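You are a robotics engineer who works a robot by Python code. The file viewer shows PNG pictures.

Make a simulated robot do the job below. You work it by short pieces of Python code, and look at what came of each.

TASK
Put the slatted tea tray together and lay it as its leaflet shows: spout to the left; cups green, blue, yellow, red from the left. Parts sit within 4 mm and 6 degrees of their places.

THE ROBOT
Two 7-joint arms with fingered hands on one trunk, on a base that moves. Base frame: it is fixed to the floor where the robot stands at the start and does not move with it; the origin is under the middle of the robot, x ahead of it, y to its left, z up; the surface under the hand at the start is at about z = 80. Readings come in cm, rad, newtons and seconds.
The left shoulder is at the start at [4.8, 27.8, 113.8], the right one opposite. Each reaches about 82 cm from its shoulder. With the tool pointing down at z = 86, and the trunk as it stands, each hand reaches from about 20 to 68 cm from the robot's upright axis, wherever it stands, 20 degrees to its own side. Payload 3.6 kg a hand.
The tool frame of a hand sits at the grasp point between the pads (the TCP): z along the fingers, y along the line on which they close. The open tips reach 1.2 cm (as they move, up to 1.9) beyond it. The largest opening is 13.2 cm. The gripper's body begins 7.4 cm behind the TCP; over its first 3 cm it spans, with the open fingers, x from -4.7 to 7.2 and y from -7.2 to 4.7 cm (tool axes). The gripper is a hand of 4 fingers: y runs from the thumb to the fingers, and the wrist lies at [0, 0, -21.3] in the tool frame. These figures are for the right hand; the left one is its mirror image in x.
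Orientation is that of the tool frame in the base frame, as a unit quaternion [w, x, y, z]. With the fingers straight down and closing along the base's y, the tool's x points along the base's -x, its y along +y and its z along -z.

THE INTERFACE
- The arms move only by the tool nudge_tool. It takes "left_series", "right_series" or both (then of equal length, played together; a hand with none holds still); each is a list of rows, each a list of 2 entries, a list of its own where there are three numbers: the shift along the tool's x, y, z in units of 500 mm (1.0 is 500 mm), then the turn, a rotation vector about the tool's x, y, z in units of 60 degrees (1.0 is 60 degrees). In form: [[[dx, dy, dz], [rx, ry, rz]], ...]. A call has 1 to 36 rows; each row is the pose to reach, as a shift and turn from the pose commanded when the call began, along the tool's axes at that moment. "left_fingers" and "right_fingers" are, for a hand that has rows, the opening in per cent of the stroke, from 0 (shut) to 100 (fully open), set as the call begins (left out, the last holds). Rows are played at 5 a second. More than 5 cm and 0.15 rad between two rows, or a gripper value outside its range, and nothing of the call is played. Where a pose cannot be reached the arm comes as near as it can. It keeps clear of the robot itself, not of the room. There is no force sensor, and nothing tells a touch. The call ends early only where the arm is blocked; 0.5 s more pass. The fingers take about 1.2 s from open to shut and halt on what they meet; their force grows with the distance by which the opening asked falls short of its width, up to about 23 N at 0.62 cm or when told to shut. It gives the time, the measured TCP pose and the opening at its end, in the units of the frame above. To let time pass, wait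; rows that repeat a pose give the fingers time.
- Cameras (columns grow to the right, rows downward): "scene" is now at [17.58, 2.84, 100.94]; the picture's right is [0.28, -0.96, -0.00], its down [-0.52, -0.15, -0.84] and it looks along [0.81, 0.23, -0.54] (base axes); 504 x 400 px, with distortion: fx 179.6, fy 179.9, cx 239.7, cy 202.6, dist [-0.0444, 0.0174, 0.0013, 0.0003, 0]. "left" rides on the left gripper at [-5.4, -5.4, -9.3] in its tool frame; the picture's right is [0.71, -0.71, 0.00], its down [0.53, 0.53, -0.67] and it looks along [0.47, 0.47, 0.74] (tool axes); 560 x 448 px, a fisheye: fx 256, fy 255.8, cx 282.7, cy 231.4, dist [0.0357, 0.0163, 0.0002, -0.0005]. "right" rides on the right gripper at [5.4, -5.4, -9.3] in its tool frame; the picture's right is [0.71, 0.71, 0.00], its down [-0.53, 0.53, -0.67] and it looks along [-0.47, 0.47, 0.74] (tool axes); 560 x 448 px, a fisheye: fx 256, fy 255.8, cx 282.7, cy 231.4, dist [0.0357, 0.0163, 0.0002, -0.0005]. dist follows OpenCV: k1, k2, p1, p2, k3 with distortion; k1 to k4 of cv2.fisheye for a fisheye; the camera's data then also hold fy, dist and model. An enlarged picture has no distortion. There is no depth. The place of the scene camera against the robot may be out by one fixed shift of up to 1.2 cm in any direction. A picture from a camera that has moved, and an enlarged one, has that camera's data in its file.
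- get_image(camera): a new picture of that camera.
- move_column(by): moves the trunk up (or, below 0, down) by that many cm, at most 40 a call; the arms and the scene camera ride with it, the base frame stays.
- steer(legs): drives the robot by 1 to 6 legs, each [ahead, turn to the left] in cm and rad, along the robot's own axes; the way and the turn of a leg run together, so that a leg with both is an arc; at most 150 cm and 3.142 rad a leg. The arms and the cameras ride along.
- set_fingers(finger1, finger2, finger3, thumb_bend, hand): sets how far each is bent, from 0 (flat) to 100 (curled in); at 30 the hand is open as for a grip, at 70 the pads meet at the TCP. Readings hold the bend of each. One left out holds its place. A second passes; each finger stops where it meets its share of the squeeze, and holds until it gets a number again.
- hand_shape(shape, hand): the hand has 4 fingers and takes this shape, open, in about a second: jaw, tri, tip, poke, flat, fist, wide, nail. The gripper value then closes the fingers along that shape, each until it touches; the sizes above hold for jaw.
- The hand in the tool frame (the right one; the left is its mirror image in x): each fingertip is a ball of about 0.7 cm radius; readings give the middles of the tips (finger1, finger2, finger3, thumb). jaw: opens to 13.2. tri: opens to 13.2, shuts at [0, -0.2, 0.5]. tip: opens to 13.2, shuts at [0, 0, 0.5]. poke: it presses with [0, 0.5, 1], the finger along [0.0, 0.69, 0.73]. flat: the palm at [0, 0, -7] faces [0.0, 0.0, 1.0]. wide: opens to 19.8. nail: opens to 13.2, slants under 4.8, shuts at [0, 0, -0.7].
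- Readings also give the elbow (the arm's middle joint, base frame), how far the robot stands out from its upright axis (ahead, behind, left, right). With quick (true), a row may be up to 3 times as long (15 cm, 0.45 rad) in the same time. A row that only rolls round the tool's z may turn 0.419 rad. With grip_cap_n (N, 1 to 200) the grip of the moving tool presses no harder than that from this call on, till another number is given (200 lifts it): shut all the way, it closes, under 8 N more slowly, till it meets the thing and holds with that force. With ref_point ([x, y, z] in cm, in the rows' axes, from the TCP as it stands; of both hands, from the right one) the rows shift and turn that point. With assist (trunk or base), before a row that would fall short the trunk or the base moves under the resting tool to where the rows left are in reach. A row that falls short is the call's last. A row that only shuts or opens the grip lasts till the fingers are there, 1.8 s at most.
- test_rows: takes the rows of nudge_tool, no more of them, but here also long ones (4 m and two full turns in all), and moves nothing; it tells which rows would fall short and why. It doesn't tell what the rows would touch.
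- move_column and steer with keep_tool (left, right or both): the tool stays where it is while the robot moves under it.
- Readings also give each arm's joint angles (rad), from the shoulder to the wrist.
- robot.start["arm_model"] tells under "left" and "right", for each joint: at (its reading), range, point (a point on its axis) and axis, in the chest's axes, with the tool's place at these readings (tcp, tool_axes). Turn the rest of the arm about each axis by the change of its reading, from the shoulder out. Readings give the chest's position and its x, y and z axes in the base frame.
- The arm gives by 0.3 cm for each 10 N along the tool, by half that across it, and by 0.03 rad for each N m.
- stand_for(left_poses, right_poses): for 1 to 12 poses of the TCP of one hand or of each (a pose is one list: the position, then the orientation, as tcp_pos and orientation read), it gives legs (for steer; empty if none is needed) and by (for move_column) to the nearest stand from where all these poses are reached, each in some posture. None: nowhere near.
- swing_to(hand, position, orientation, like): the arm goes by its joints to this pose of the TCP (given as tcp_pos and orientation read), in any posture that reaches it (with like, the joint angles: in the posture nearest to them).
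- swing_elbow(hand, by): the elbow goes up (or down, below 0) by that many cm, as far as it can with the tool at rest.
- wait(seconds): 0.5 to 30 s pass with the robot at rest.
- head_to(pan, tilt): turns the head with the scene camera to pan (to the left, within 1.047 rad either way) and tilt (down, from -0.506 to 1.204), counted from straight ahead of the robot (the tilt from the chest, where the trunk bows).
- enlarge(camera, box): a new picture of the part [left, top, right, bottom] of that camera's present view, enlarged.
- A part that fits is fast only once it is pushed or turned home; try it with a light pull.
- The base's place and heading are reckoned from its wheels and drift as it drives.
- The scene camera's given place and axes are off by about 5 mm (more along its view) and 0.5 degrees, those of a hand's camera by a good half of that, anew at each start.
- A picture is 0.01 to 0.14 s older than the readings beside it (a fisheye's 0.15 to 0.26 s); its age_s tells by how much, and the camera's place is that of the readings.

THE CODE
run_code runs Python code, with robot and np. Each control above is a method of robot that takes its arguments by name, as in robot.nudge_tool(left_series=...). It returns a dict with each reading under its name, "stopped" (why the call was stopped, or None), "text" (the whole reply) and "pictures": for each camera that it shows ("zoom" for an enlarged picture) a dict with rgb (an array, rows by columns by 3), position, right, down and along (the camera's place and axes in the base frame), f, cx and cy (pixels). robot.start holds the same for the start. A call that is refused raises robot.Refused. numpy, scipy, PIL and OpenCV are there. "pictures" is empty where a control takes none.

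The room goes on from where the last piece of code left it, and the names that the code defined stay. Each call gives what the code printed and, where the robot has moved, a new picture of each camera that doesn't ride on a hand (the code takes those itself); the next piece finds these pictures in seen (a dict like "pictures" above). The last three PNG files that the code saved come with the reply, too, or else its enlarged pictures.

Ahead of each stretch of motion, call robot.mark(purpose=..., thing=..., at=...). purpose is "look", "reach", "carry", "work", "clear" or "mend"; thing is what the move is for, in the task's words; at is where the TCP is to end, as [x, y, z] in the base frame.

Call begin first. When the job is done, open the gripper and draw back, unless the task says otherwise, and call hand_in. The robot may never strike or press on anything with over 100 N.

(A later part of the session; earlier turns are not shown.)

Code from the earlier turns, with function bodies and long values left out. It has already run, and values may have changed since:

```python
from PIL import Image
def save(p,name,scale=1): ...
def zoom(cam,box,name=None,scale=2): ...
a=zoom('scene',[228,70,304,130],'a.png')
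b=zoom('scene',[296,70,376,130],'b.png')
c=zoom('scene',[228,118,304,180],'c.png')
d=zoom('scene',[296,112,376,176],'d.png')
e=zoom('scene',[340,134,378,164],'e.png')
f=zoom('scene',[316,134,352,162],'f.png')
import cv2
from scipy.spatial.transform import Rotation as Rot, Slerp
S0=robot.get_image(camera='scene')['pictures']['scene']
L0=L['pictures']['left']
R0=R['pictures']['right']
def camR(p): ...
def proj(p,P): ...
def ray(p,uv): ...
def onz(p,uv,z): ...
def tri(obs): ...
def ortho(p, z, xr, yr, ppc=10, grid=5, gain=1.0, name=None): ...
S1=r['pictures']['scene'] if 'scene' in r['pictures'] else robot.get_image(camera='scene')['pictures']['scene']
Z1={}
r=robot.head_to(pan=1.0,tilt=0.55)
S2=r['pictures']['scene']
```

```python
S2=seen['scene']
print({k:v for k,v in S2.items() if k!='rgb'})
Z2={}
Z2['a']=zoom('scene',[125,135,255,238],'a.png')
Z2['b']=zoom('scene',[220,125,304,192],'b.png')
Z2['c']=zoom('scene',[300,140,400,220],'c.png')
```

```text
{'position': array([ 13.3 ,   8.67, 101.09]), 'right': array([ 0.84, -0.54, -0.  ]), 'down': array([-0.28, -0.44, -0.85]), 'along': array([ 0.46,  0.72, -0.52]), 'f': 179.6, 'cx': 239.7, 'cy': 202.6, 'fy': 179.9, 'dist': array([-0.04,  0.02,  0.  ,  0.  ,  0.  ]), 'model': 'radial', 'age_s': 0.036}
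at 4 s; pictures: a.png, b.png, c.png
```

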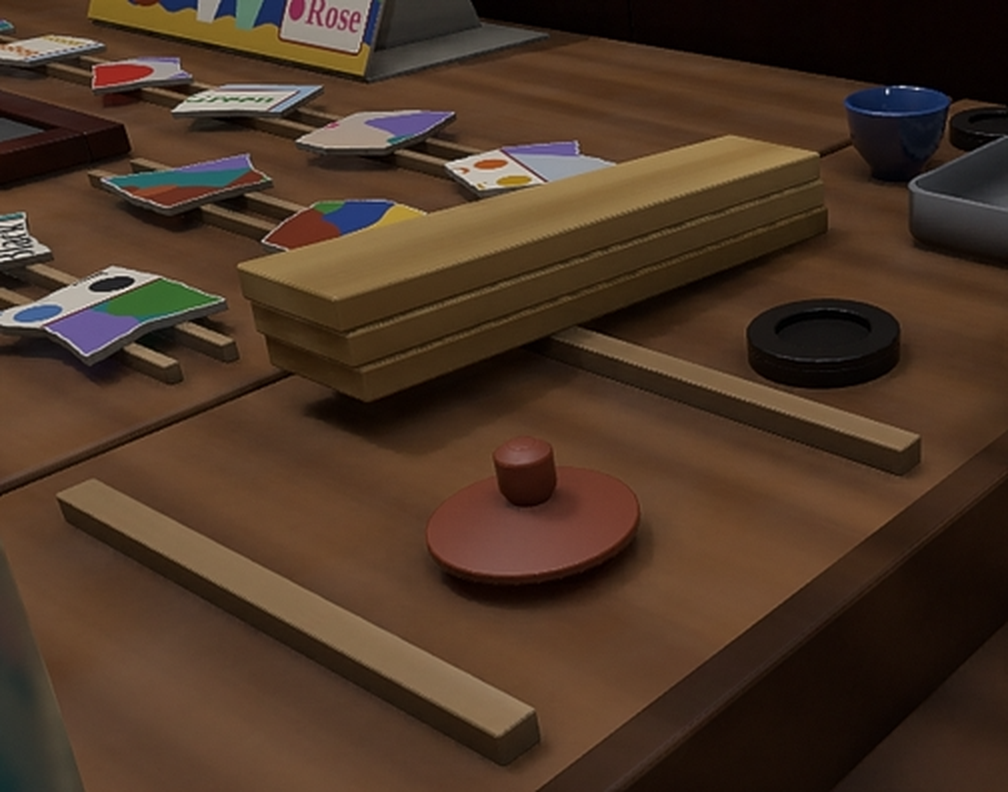

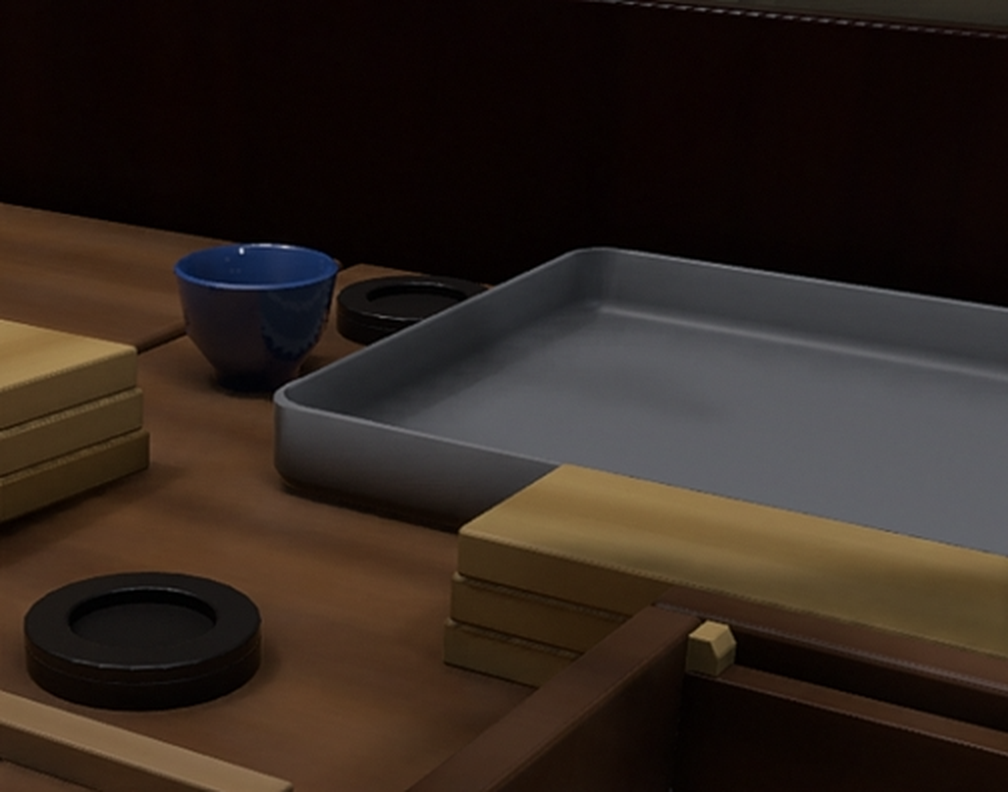

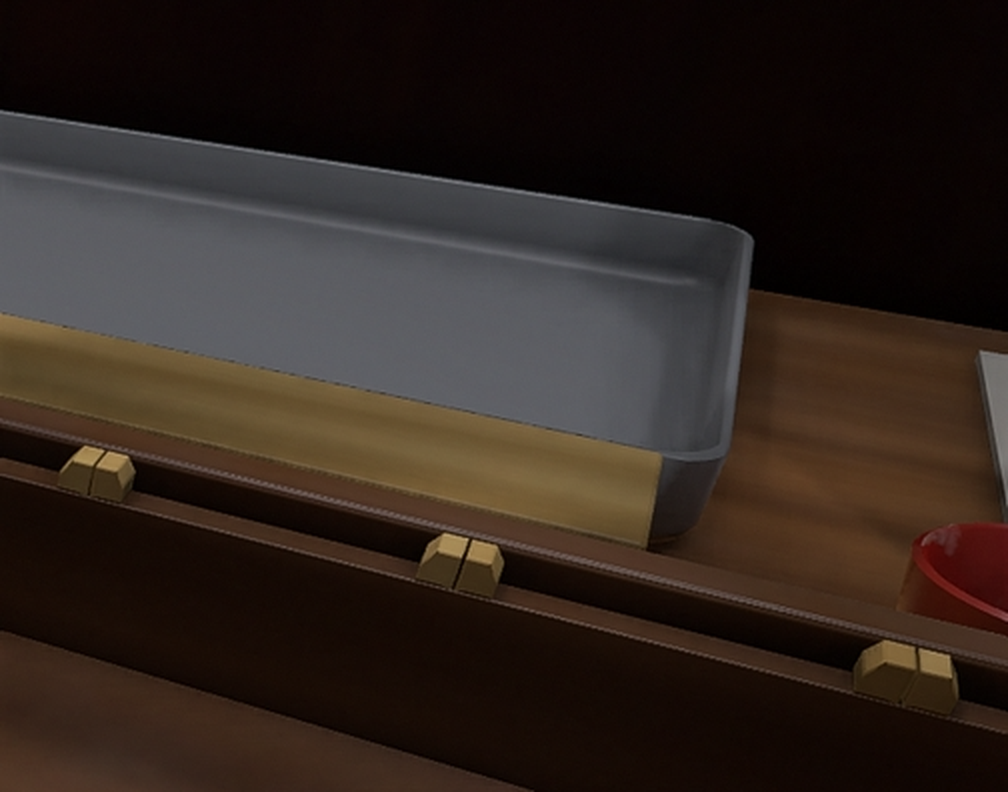

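```python
Z2['d']=zoom('scene',[148,150,208,197],'a.png')
Z2['e']=zoom('scene',[190,142,250,189],'b.png')
ZL={}
ZL['a']=zoom('left',[180,170,400,310],'c.png')
```

```text
at 4 s; pictures: a.png, b.png, c.png
```

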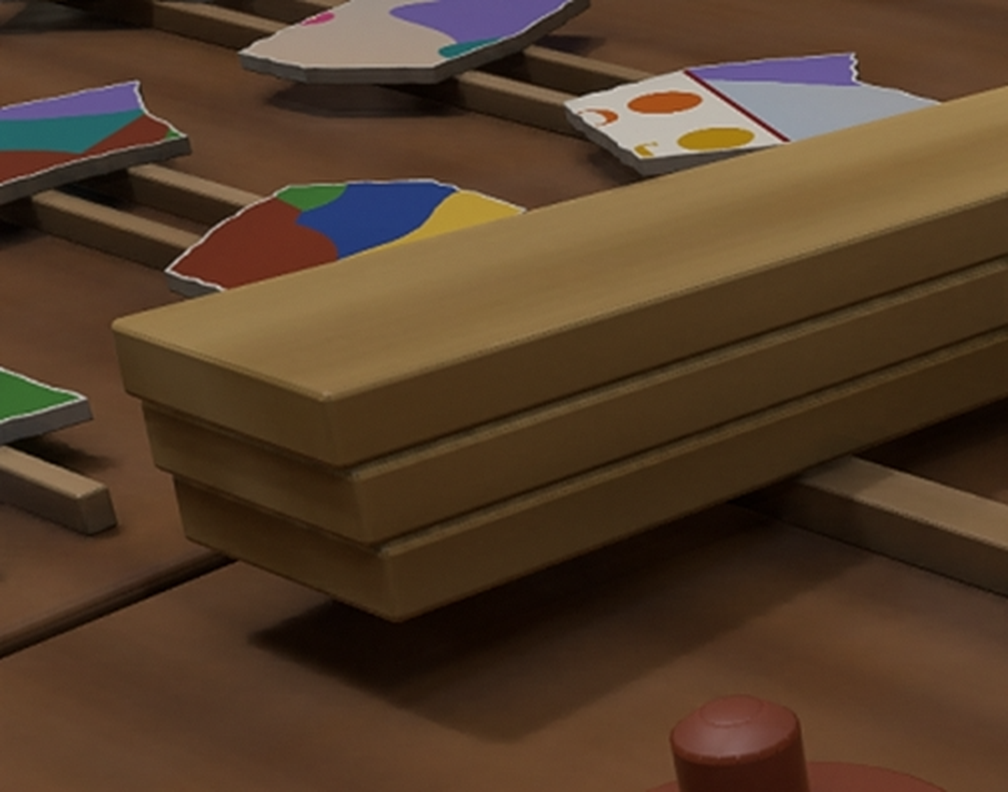

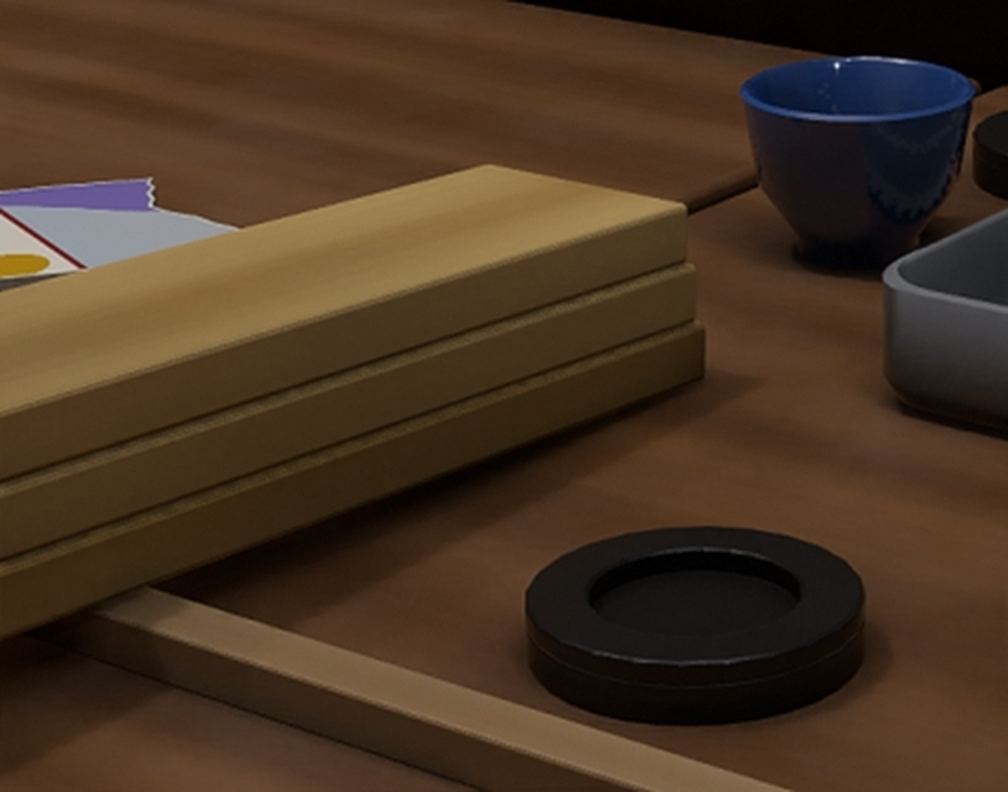

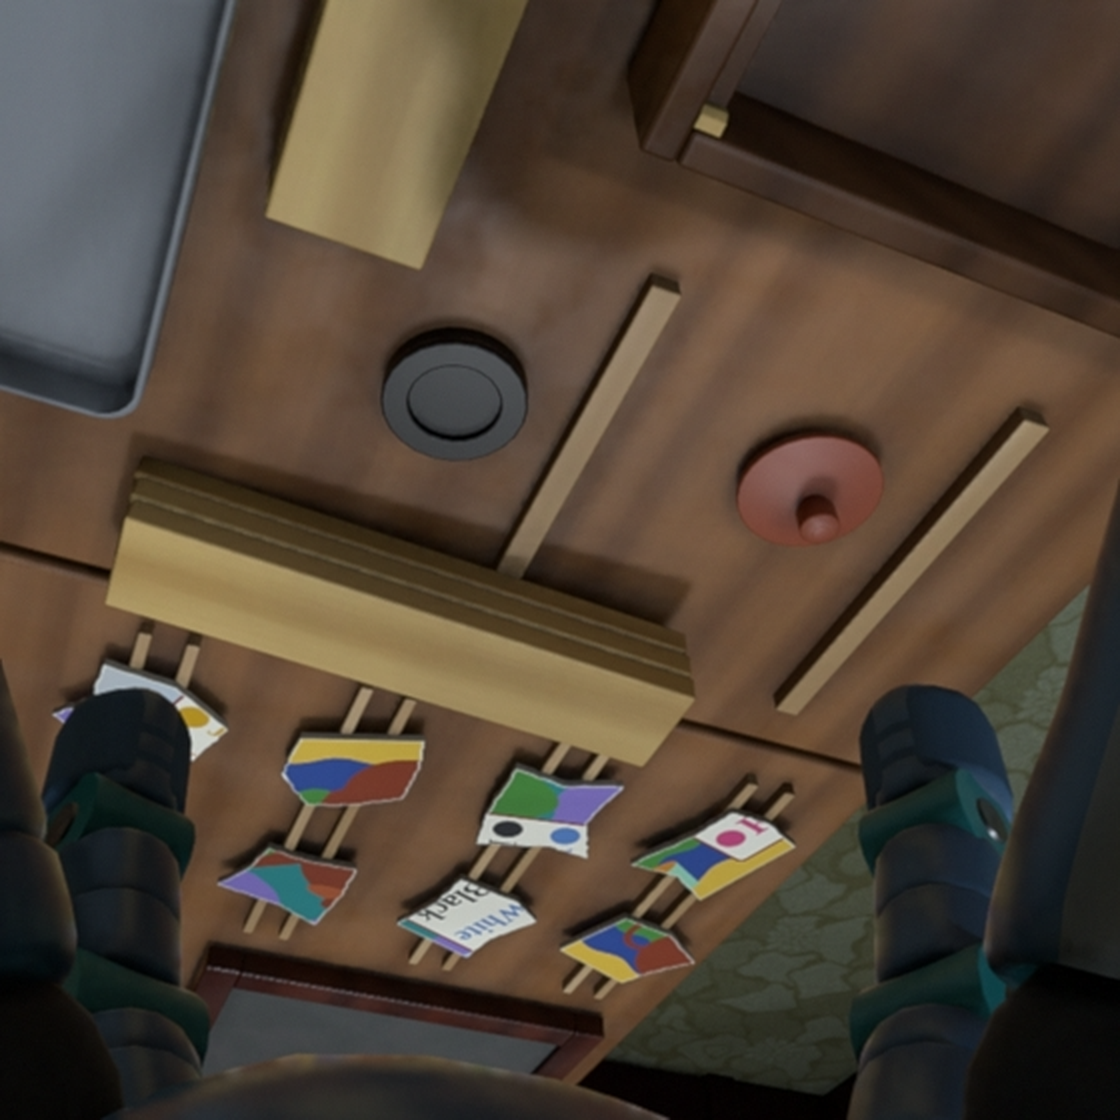

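```python
import time
print({k:v for k,v in ZL['a'].items() if k!='rgb'},ZL['a']['rgb'].shape)
t0=time.time()
def tiles(cam,boxes): return [zoom(cam,b) for b in boxes]
def gridboxes(x0,y0,x1,y1,w,h):
    nx=int(np.ceil((x1-x0-w)/(w*0.9)))+1; ny=int(np.ceil((y1-y0-h)/(h*0.9)))+1
    return [[x,y,x+w,y+h] for y in np.linspace(y0,y1-h,max(ny,1)) for x in np.linspace(x0,x1-w,max(nx,1))]
TS2=tiles('scene',gridboxes(125,130,504,400,126,100))
print(time.time()-t0,len(TS2))
TL0=tiles('left',gridboxes(80,0,560,310,160,160))
TR0=tiles('right',gridboxes(40,0,560,400,160,160))
print(time.time()-t0,len(TL0),len(TR0))
def sample(ps,P):
    if isinstance(ps,dict): ps=[ps]
    out=np.zeros(P.shape[:-1]+(3,),np.uint8); best=np.full(P.shape[:-1],-1.0)
    for p in ps:
        uv=proj(p,P).astype(np.float32); h,w=p['rgb'].shape[:2]
        m=np.minimum(np.minimum(uv[...,0],w-1-uv[...,0]),np.minimum(uv[...,1],h-1-uv[...,1]))
        sc=np.where(m>1,p['f']*(1+np.minimum(m,100)*0.0005),-1)
        if (sc>best).any():
            im=cv2.remap(p['rgb'],uv[...,0],uv[...,1],cv2.INTER_CUBIC)
            k=sc>best; out[k]=im[k]; best[k]=sc[k]
    return out
class Fr:
    def __init__(s,x,y,a): s.o=np.array([x,y,0.]); s.a=a; s.R=Rot.from_euler('z',a).as_matrix()
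    def w(s,P): return np.asarray(P,float)@s.R.T+s.o
    def l(s,P): return (np.asarray(P,float)-s.o)@s.R
W=Fr(0,0,0)
def ortho(ps,z,xr,yr,ppc=10,grid=5,gain=1.0,name=None,F=None,gamma=1.0):
    F=F or W
    xs=xr[1]-(np.arange(int(round((xr[1]-xr[0])*ppc)))+0.5)/ppc; ys=yr[1]-(np.arange(int(round((yr[1]-yr[0])*ppc)))+0.5)/ppc
    X,Y=np.meshgrid(xs,ys,indexing='ij')
    im=sample(ps,F.w(np.stack([X,Y,np.full_like(X,z)],-1)))
    im=np.clip(255*(im/255.*gain)**gamma,0,255).astype(np.uint8)
    if grid:
        ov=im.copy()
        for x in np.arange(np.ceil(xr[0]/grid)*grid,xr[1],grid):
            r=int(round((xr[1]-x)*ppc-0.5)); cv2.line(ov,(0,r),(im.shape[1],r),(0,255,255),1)
        for y in np.arange(np.ceil(yr[0]/grid)*grid,yr[1],grid):
            c=int(round((yr[1]-y)*ppc-0.5)); cv2.line(ov,(c,0),(c,im.shape[0]),(0,255,255),1)
        im=cv2.addWeighted(im,0.75,ov,0.25,0)
        for x in np.arange(np.ceil(xr[0]/grid)*grid,xr[1],grid):
            cv2.putText(im,'%g'%x,(2,int((xr[1]-x)*ppc)-2),0,0.4,(255,255,255),1)
        for y in np.arange(np.ceil(yr[0]/grid)*grid,yr[1],grid):
            cv2.putText(im,'%g'%y,(int((yr[1]-y)*ppc)+2,12),0,0.4,(255,255,255),1)
    if name: Image.fromarray(im).save(name)
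    return im
T=Fr(0,0,np.radians(22))
_=ortho(TS2+[S2],85.5,(18,56),(-26,26),24,grid=2,name='a.png',F=T,gamma=0.7)
_=ortho(TL0+[L0],85.5,(18,56),(-26,26),24,grid=2,name='b.png',F=T,gamma=0.7)
_=ortho(TR0+[R0],85.5,(18,56),(-26,26),24,grid=2,name='c.png',F=T,gamma=0.7)
```

```text
{'position': array([ 53.33,  27.1 , 117.59]), 'right': array([-0.71, -0.71,  0.  ]), 'down': array([-0.53,  0.53,  0.67]), 'along': array([-0.47,  0.47, -0.74]), 'f': 597.2, 'cx': 259.1, 'cy': 256.8, 'age_s': 0.183} (560, 560, 3)
9.104448318481445 12
47.657466888427734 12 12
at 4 s; pictures: a.png, b.png, c.png
```

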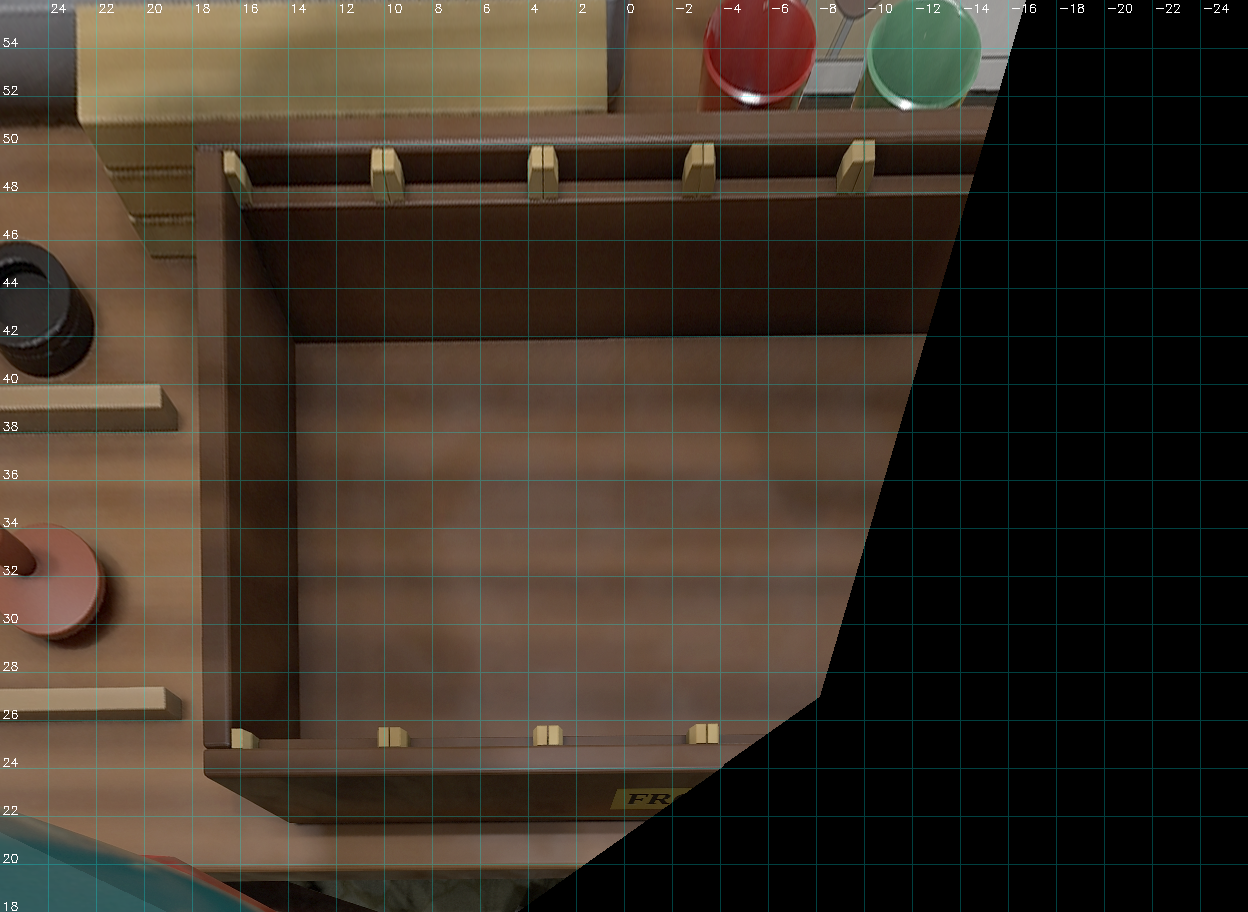

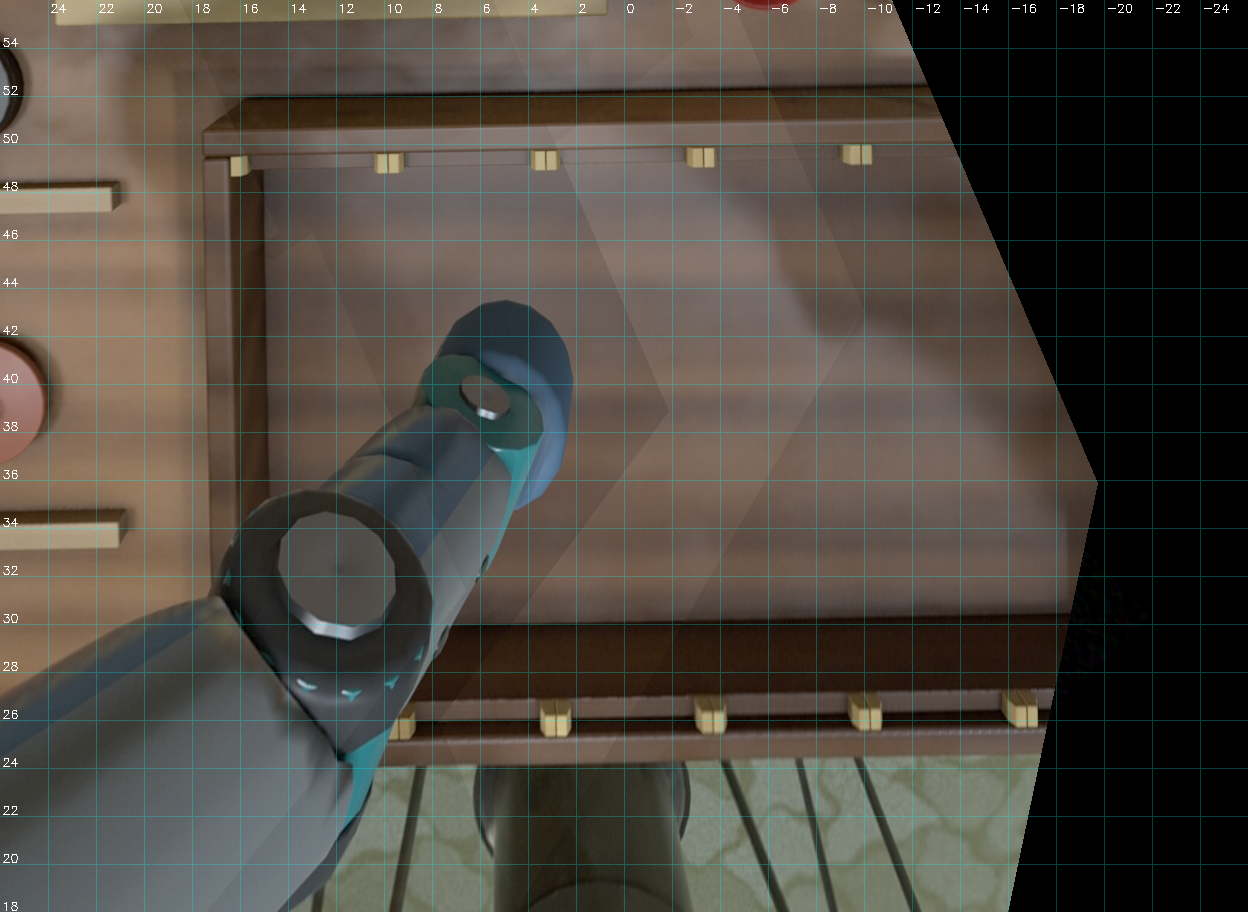

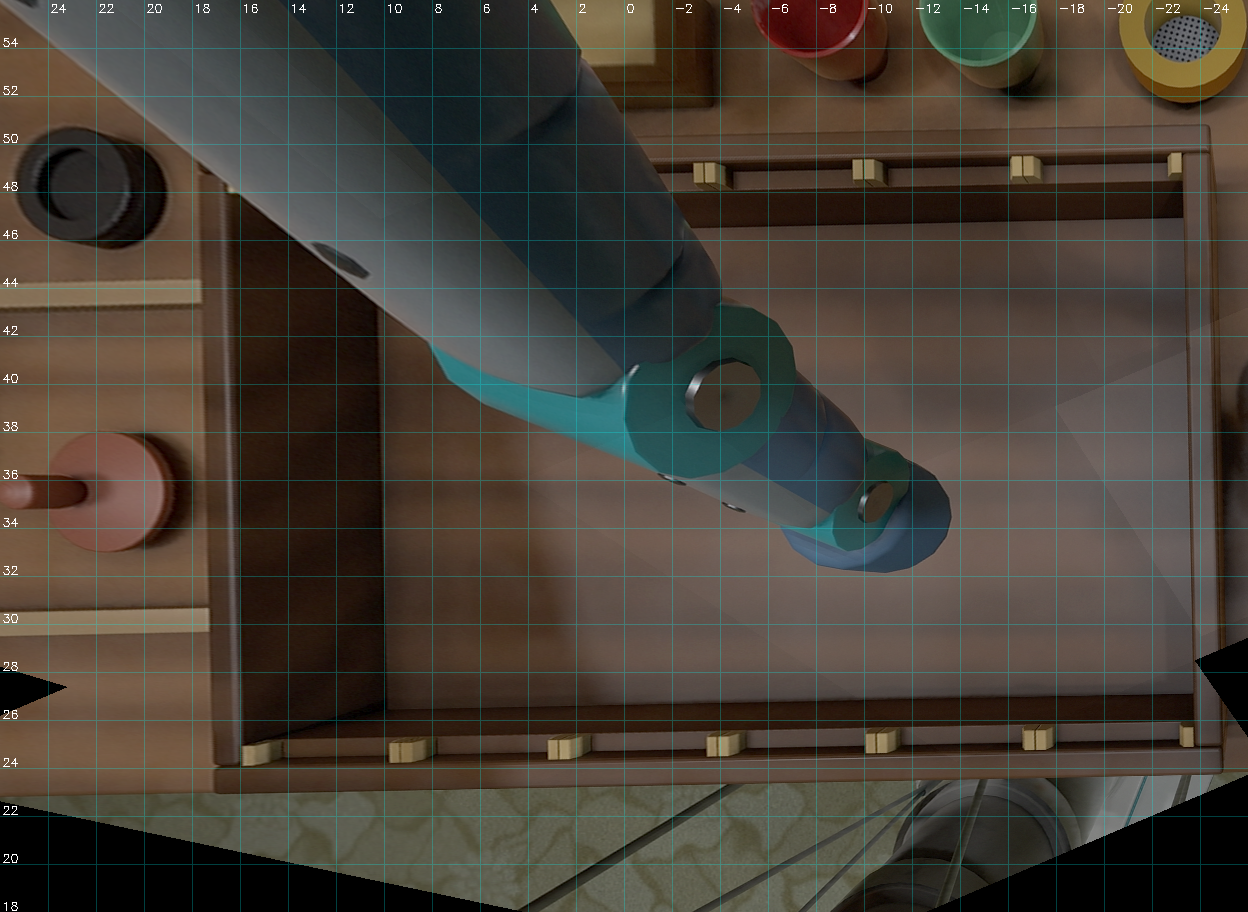

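```python
T=Fr(0,0,np.radians(23))
_=ortho(TS2+[S2],82.8,(48,92),(-8,46),22,grid=2,name='a.png',F=T,gamma=0.7)
_=ortho(TL0+[L0],82.8,(48,92),(-8,46),22,grid=2,name='b.png',F=T,gamma=0.7)
_=ortho(TR0+[R0],82.8,(48,92),(-8,46),22,grid=2,name='c.png',F=T,gamma=0.7)
```

```text
at 4 s; pictures: a.png, b.png, c.png
```

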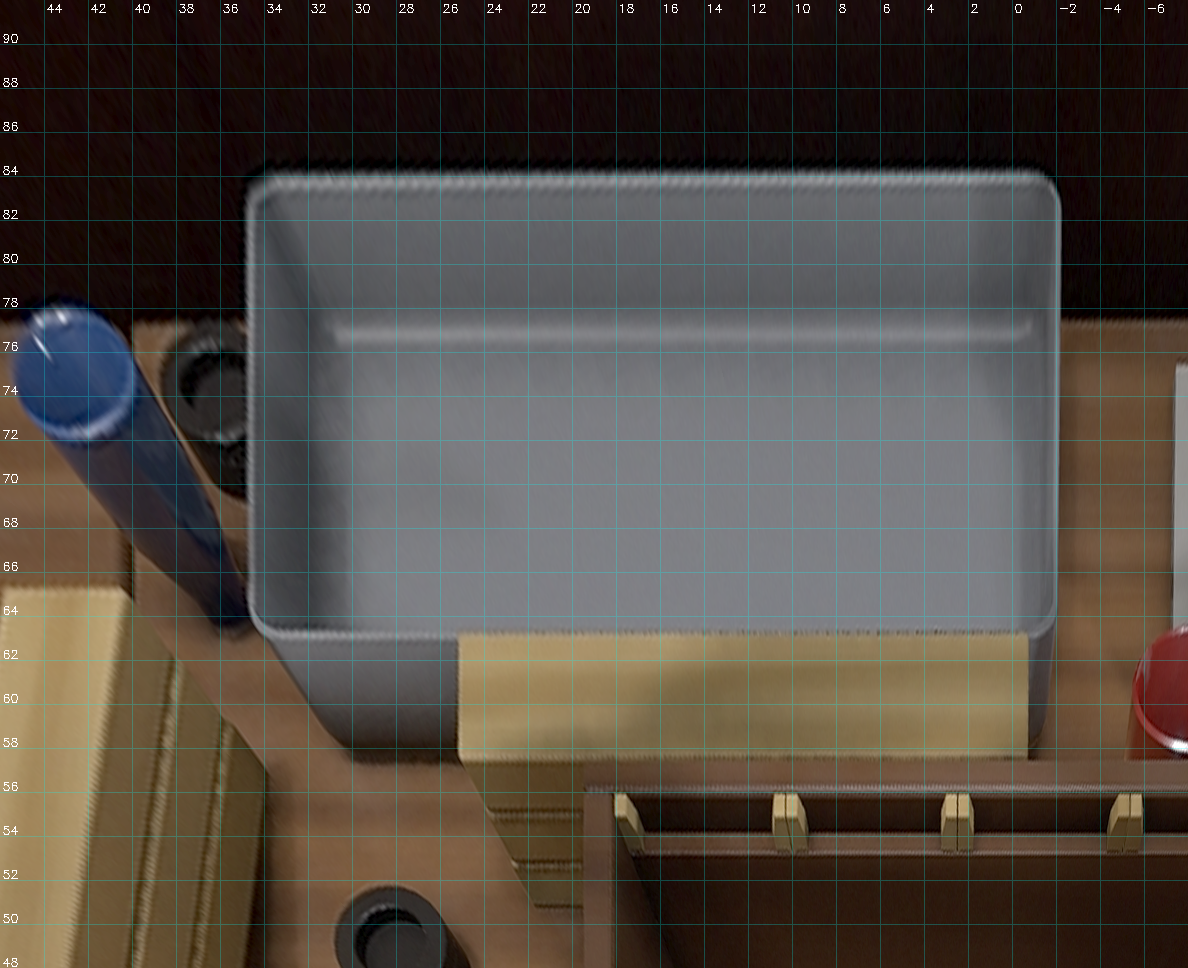

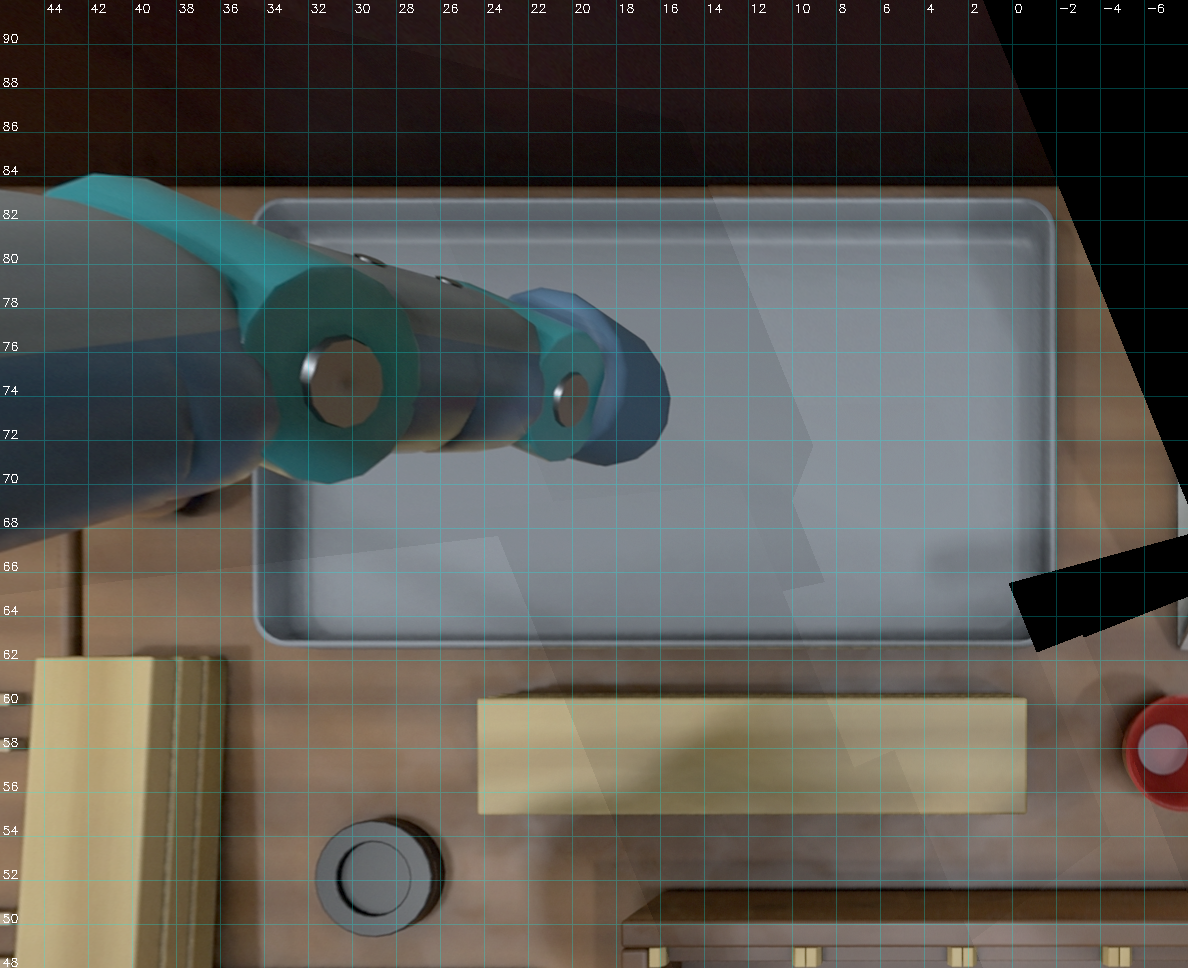

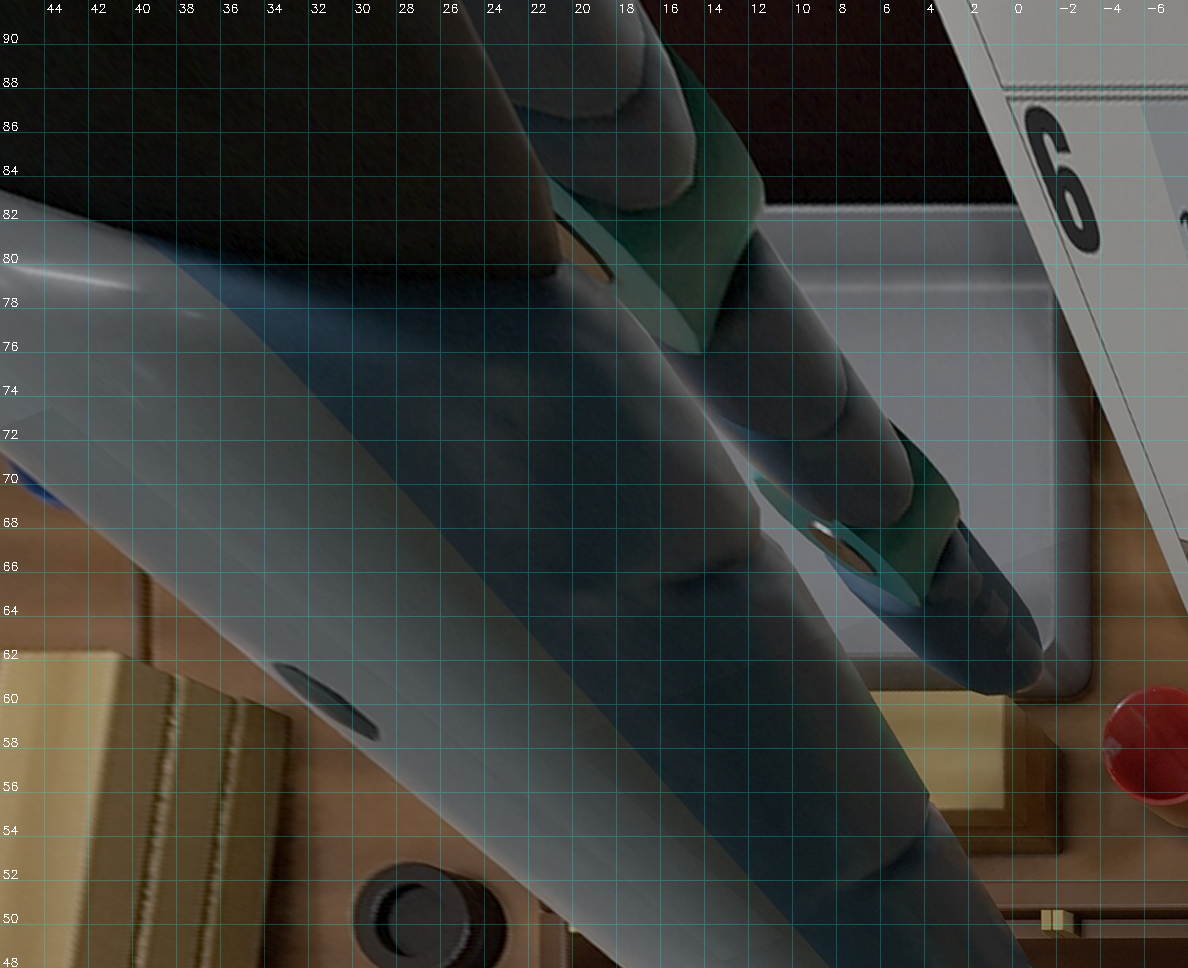

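```python
Z2['peg']=zoom('scene',[365,335,449,400],'a.png')
Z2['cor']=zoom('scene',[172,228,256,294],'b.png')
Z2['fin']=zoom('scene',[290,0,410,80],'c.png')
```

```text
at 4 s; pictures: a.png, b.png, c.png
```

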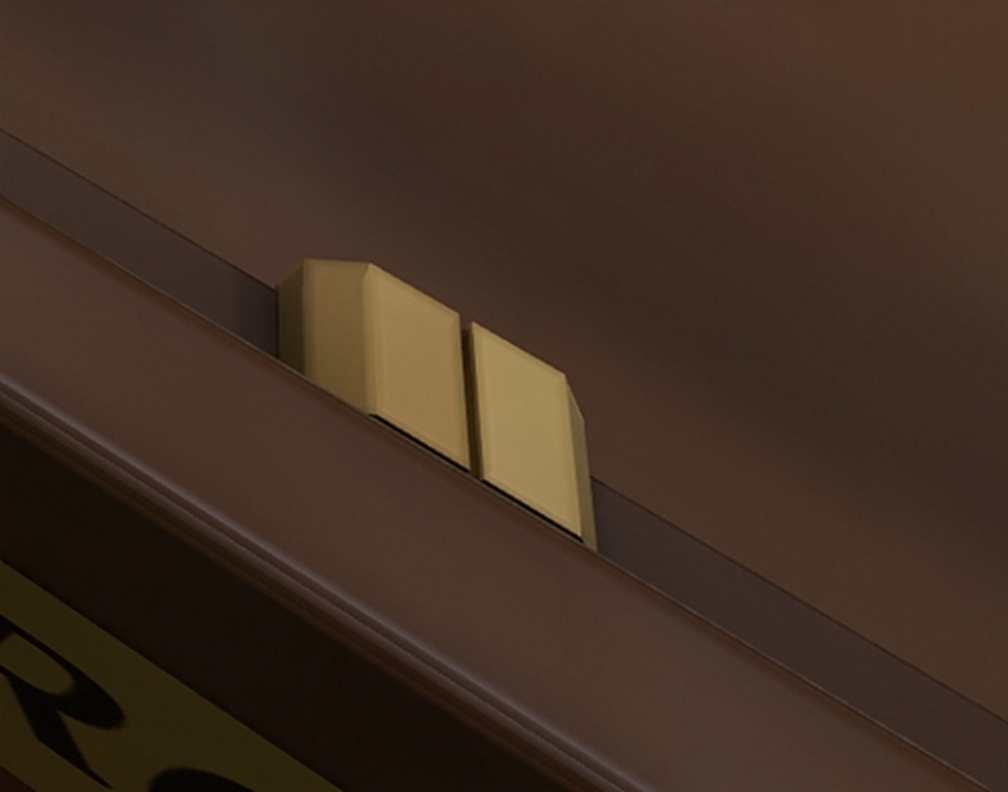

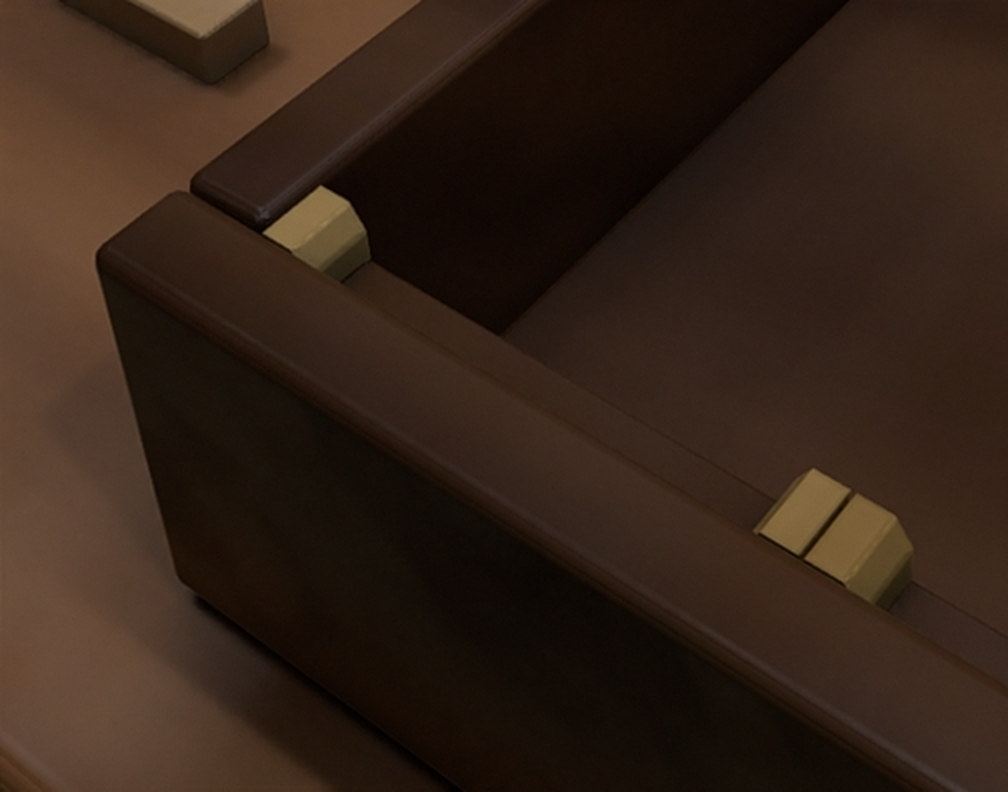

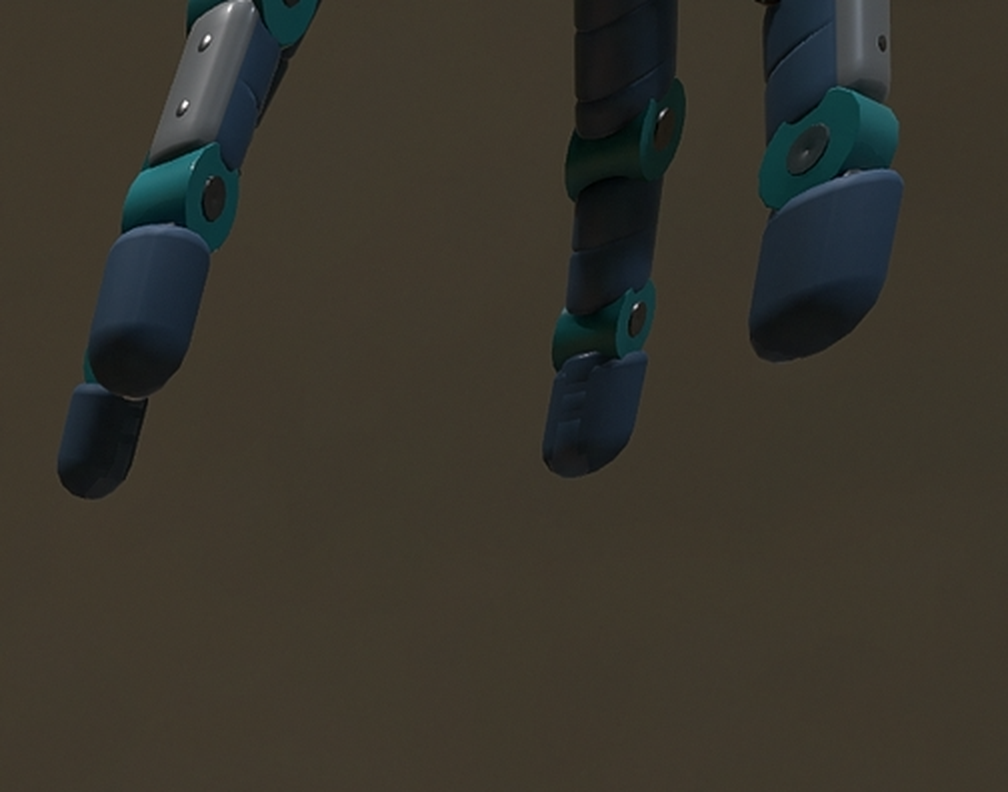

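```python
from scipy.optimize import least_squares
from scipy.ndimage import map_coordinates, gaussian_filter1d
CE={'left':np.zeros(6),'right':np.zeros(6),'scene':np.zeros(9)}   # rot (rad), shift (cm) in camera axes; scene: + shift in base axes
def corr(p,cam,e=None,ve=None):
    e=CE[cam] if e is None else e
    M=camR(p); q=dict(p); rv=np.array(e[:3]); tv=np.array(e[3:6])
    if ve is not None: rv=rv+ve[:3]; tv=tv+ve[3:6]
    q['position']=np.array(p['position'])+tv@M+(e[6:9] if len(e)>6 else 0)
    M2=Rot.from_rotvec(rv).as_matrix().T@M
    q['right'],q['down'],q['along']=M2
    return q
VIEWS={}
def addview(name,cam,pics): VIEWS[name]={'cam':cam,'pics':pics,'ve':np.zeros(6)}
def V(name):
    v=VIEWS[name]; return [corr(p,v['cam'],None,v['ve']) for p in v['pics']]
addview('S0','scene',[S0,a,b,c,d,e,f]); addview('S1','scene',[S1]+list(Z1.values())); addview('S2','scene',[S2]+TS2+list(Z2.values()))
addview('L0','left',TL0+[ZL['a']]); addview('R0','right',TR0)
def find_edges(pics,P,Tn,win,kind='edge',chan=None,pol=None,out=None,minstr=3,avg=0.06):
    # returns (sample index, pic index, uv, normal, px per cm, strength)
    res=[]; best=np.full(len(P),-1); bs=np.zeros(len(P))
    UV=[proj(p,P) for p in pics]
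    for k,p in enumerate(pics):
        h,w=p['rgb'].shape[:2]; uv=UV[k]
        m=np.minimum(np.minimum(uv[:,0],w-1-uv[:,0]),np.minimum(uv[:,1],h-1-uv[:,1]))
        sc=np.where(m>8,p['f']*(1+np.minimum(m,100)*0.0005),0); kk=sc>bs; best[kk]=k; bs[kk]=sc[kk]
    for k,p in enumerate(pics):
        idx=np.where(best==k)[0]
        if not len(idx): continue
        im=p['rgb'].astype(np.float32)
        if chan is not None: im=chan(im)[...,None]
        uv=UV[k][idx]; t=proj(p,P[idx]+0.01*Tn[idx])-uv; tl=np.linalg.norm(t,axis=1); t/=np.maximum(tl,1e-9)[:,None]
        n=np.stack([-t[:,1],t[:,0]],1)
        if out is not None:
            o=proj(p,P[idx]+0.01*out[idx])-uv; n*=np.where((o*n).sum(1)<0,-1,1)[:,None]
        C=P[idx]-p['position']; ppc=p['f']/np.maximum(C@camR(p)[2] if p.get('model')!='fisheye' else np.linalg.norm(C,axis=1),1)
        for j,i in enumerate(idx):
            wpx=max(win*ppc[j],1.5); s=np.arange(-np.ceil(wpx)-4,np.ceil(wpx)+4.01,0.5)
            aa=np.linspace(-1,1,5)*max(1,avg*tl[j]*100)
            G=(uv[j]+s[:,None,None]*n[j]+aa[None,:,None]*t[j]).astype(np.float32)
            pr=cv2.remap(im,G[...,0],G[...,1],cv2.INTER_LINEAR,borderMode=cv2.BORDER_REPLICATE).reshape(len(s),5,-1).mean(1)
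            if kind=='edge':
                g=gaussian_filter1d(pr,1.6,axis=0,order=1)*2
                g=np.sqrt((g**2).mean(1)) if pol is None else pol*g.mean(1)
            else:
                g=gaussian_filter1d(pr,2.0,axis=0,order=2).mean(1)*8*(1 if kind=='dark' else -1)
            gw=np.where(np.abs(s)<=wpx,g*np.exp(-0.5*(s/wpx)**2),-1e9)
            pk=np.r_[False,(g[1:-1]>=g[:-2])&(g[1:-1]>=g[2:]),False]; gw[~pk]=-1e9
            m=int(np.argmax(gw))
            if gw[m]<-1e8 or g[m]<minstr: continue
            den=g[m-1]-2*g[m]+g[m+1]; off=0.5*(g[m-1]-g[m+1])/den if den<0 else 0
            res.append((i,k,uv[j]+(s[m]+0.5*off)*n[j],n[j],ppc[j],g[m]))
    return res
# rough start from peg middles read off the top views (22 degree frame, z 85.5)
T22=Fr(0,0,np.radians(22))
def o22(px,py): return T22.w([56-py/24,26-px/24,85.5])
rough={'S2':[(1,2,385,160),(1,1,543,157),(1,0,703,154),(1,-1,863,152),(-1,2,391,737),(-1,1,547,735),(-1,0,706,733)],
 'L0':[(1,2,390,162),(1,1,544,160),(1,0,702,157),(1,-1,859,154),(-1,1,555,727),(-1,0,712,724),(-1,-1,869,720),(-1,-2,1025,717)],
 'R0':[(1,0,706,172),(1,-1,865,169),(1,-2,1023,166),(-1,2,401,753),(-1,1,560,749),(-1,0,719,746),(-1,-1,877,743),(-1,-2,1035,739)]}
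base={'S2':S2,'L0':L0,'R0':R0}
robs=[(k,s,i,proj(base[k],o22(px,py))) for k in rough for s,i,px,py in rough[k]]
def rr(x):
    F=Fr(*x[:3]); ce={'left':x[6:12],'right':x[12:18],'scene':x[18:27]}; r=[]
    for k,s,i,uv in robs:
        cam=VIEWS[k]['cam']; r+=list((proj(corr(base[k],cam,ce[cam]),F.w([s*x[5],i*x[4],x[3]]))-uv)/0.4)
    r+=list(x[6:9]/0.004)+list(x[9:12]/0.2)+list(x[12:15]/0.004)+list(x[15:18]/0.2)+list(x[18:21]/0.007)+list(x[21:24]/0.4)+list(x[24:27]/0.6)
    return np.array(r)
x0=np.r_[35.8,10.7,0.4,85.5,6.6,11.9,np.zeros(21)]
s=least_squares(rr,x0); x=s.x; np.set_printoptions(precision=3)
print(x[:6],np.degrees(x[2]),x[6:12],x[12:18],x[18:],s.cost)
CE['left']=x[6:12].copy();CE['right']=x[12:18].copy();CE['scene']=x[18:].copy()
F=Fr(*x[:3]); ZT=x[3]
ims=[ortho(V(k),ZT,(10,15),(-4,9),80,grid=0.5,F=F,gamma=0.7) for k in('S2','L0','R0')]
Image.fromarray(np.vstack(ims)).save('a.png')
ims=[ortho(V(k),ZT,(-15,-10),(-4,9),80,grid=0.5,F=F,gamma=0.7) for k in('S2','L0','R0')]
Image.fromarray(np.vstack(ims)).save('b.png')
```

```text
[35.712 10.59   0.401 85.128  6.646 12.042] 22.963604365961743 [-0.001  0.001  0.002  0.066  0.157 -0.075] [ 0.001 -0.003  0.002 -0.047 -0.014  0.186] [-0.001 -0.012  0.001  0.034  0.15  -0.148 -0.185 -0.429 -0.113] 6.71273835576758
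at 4 s; pictures: a.png, b.png
```

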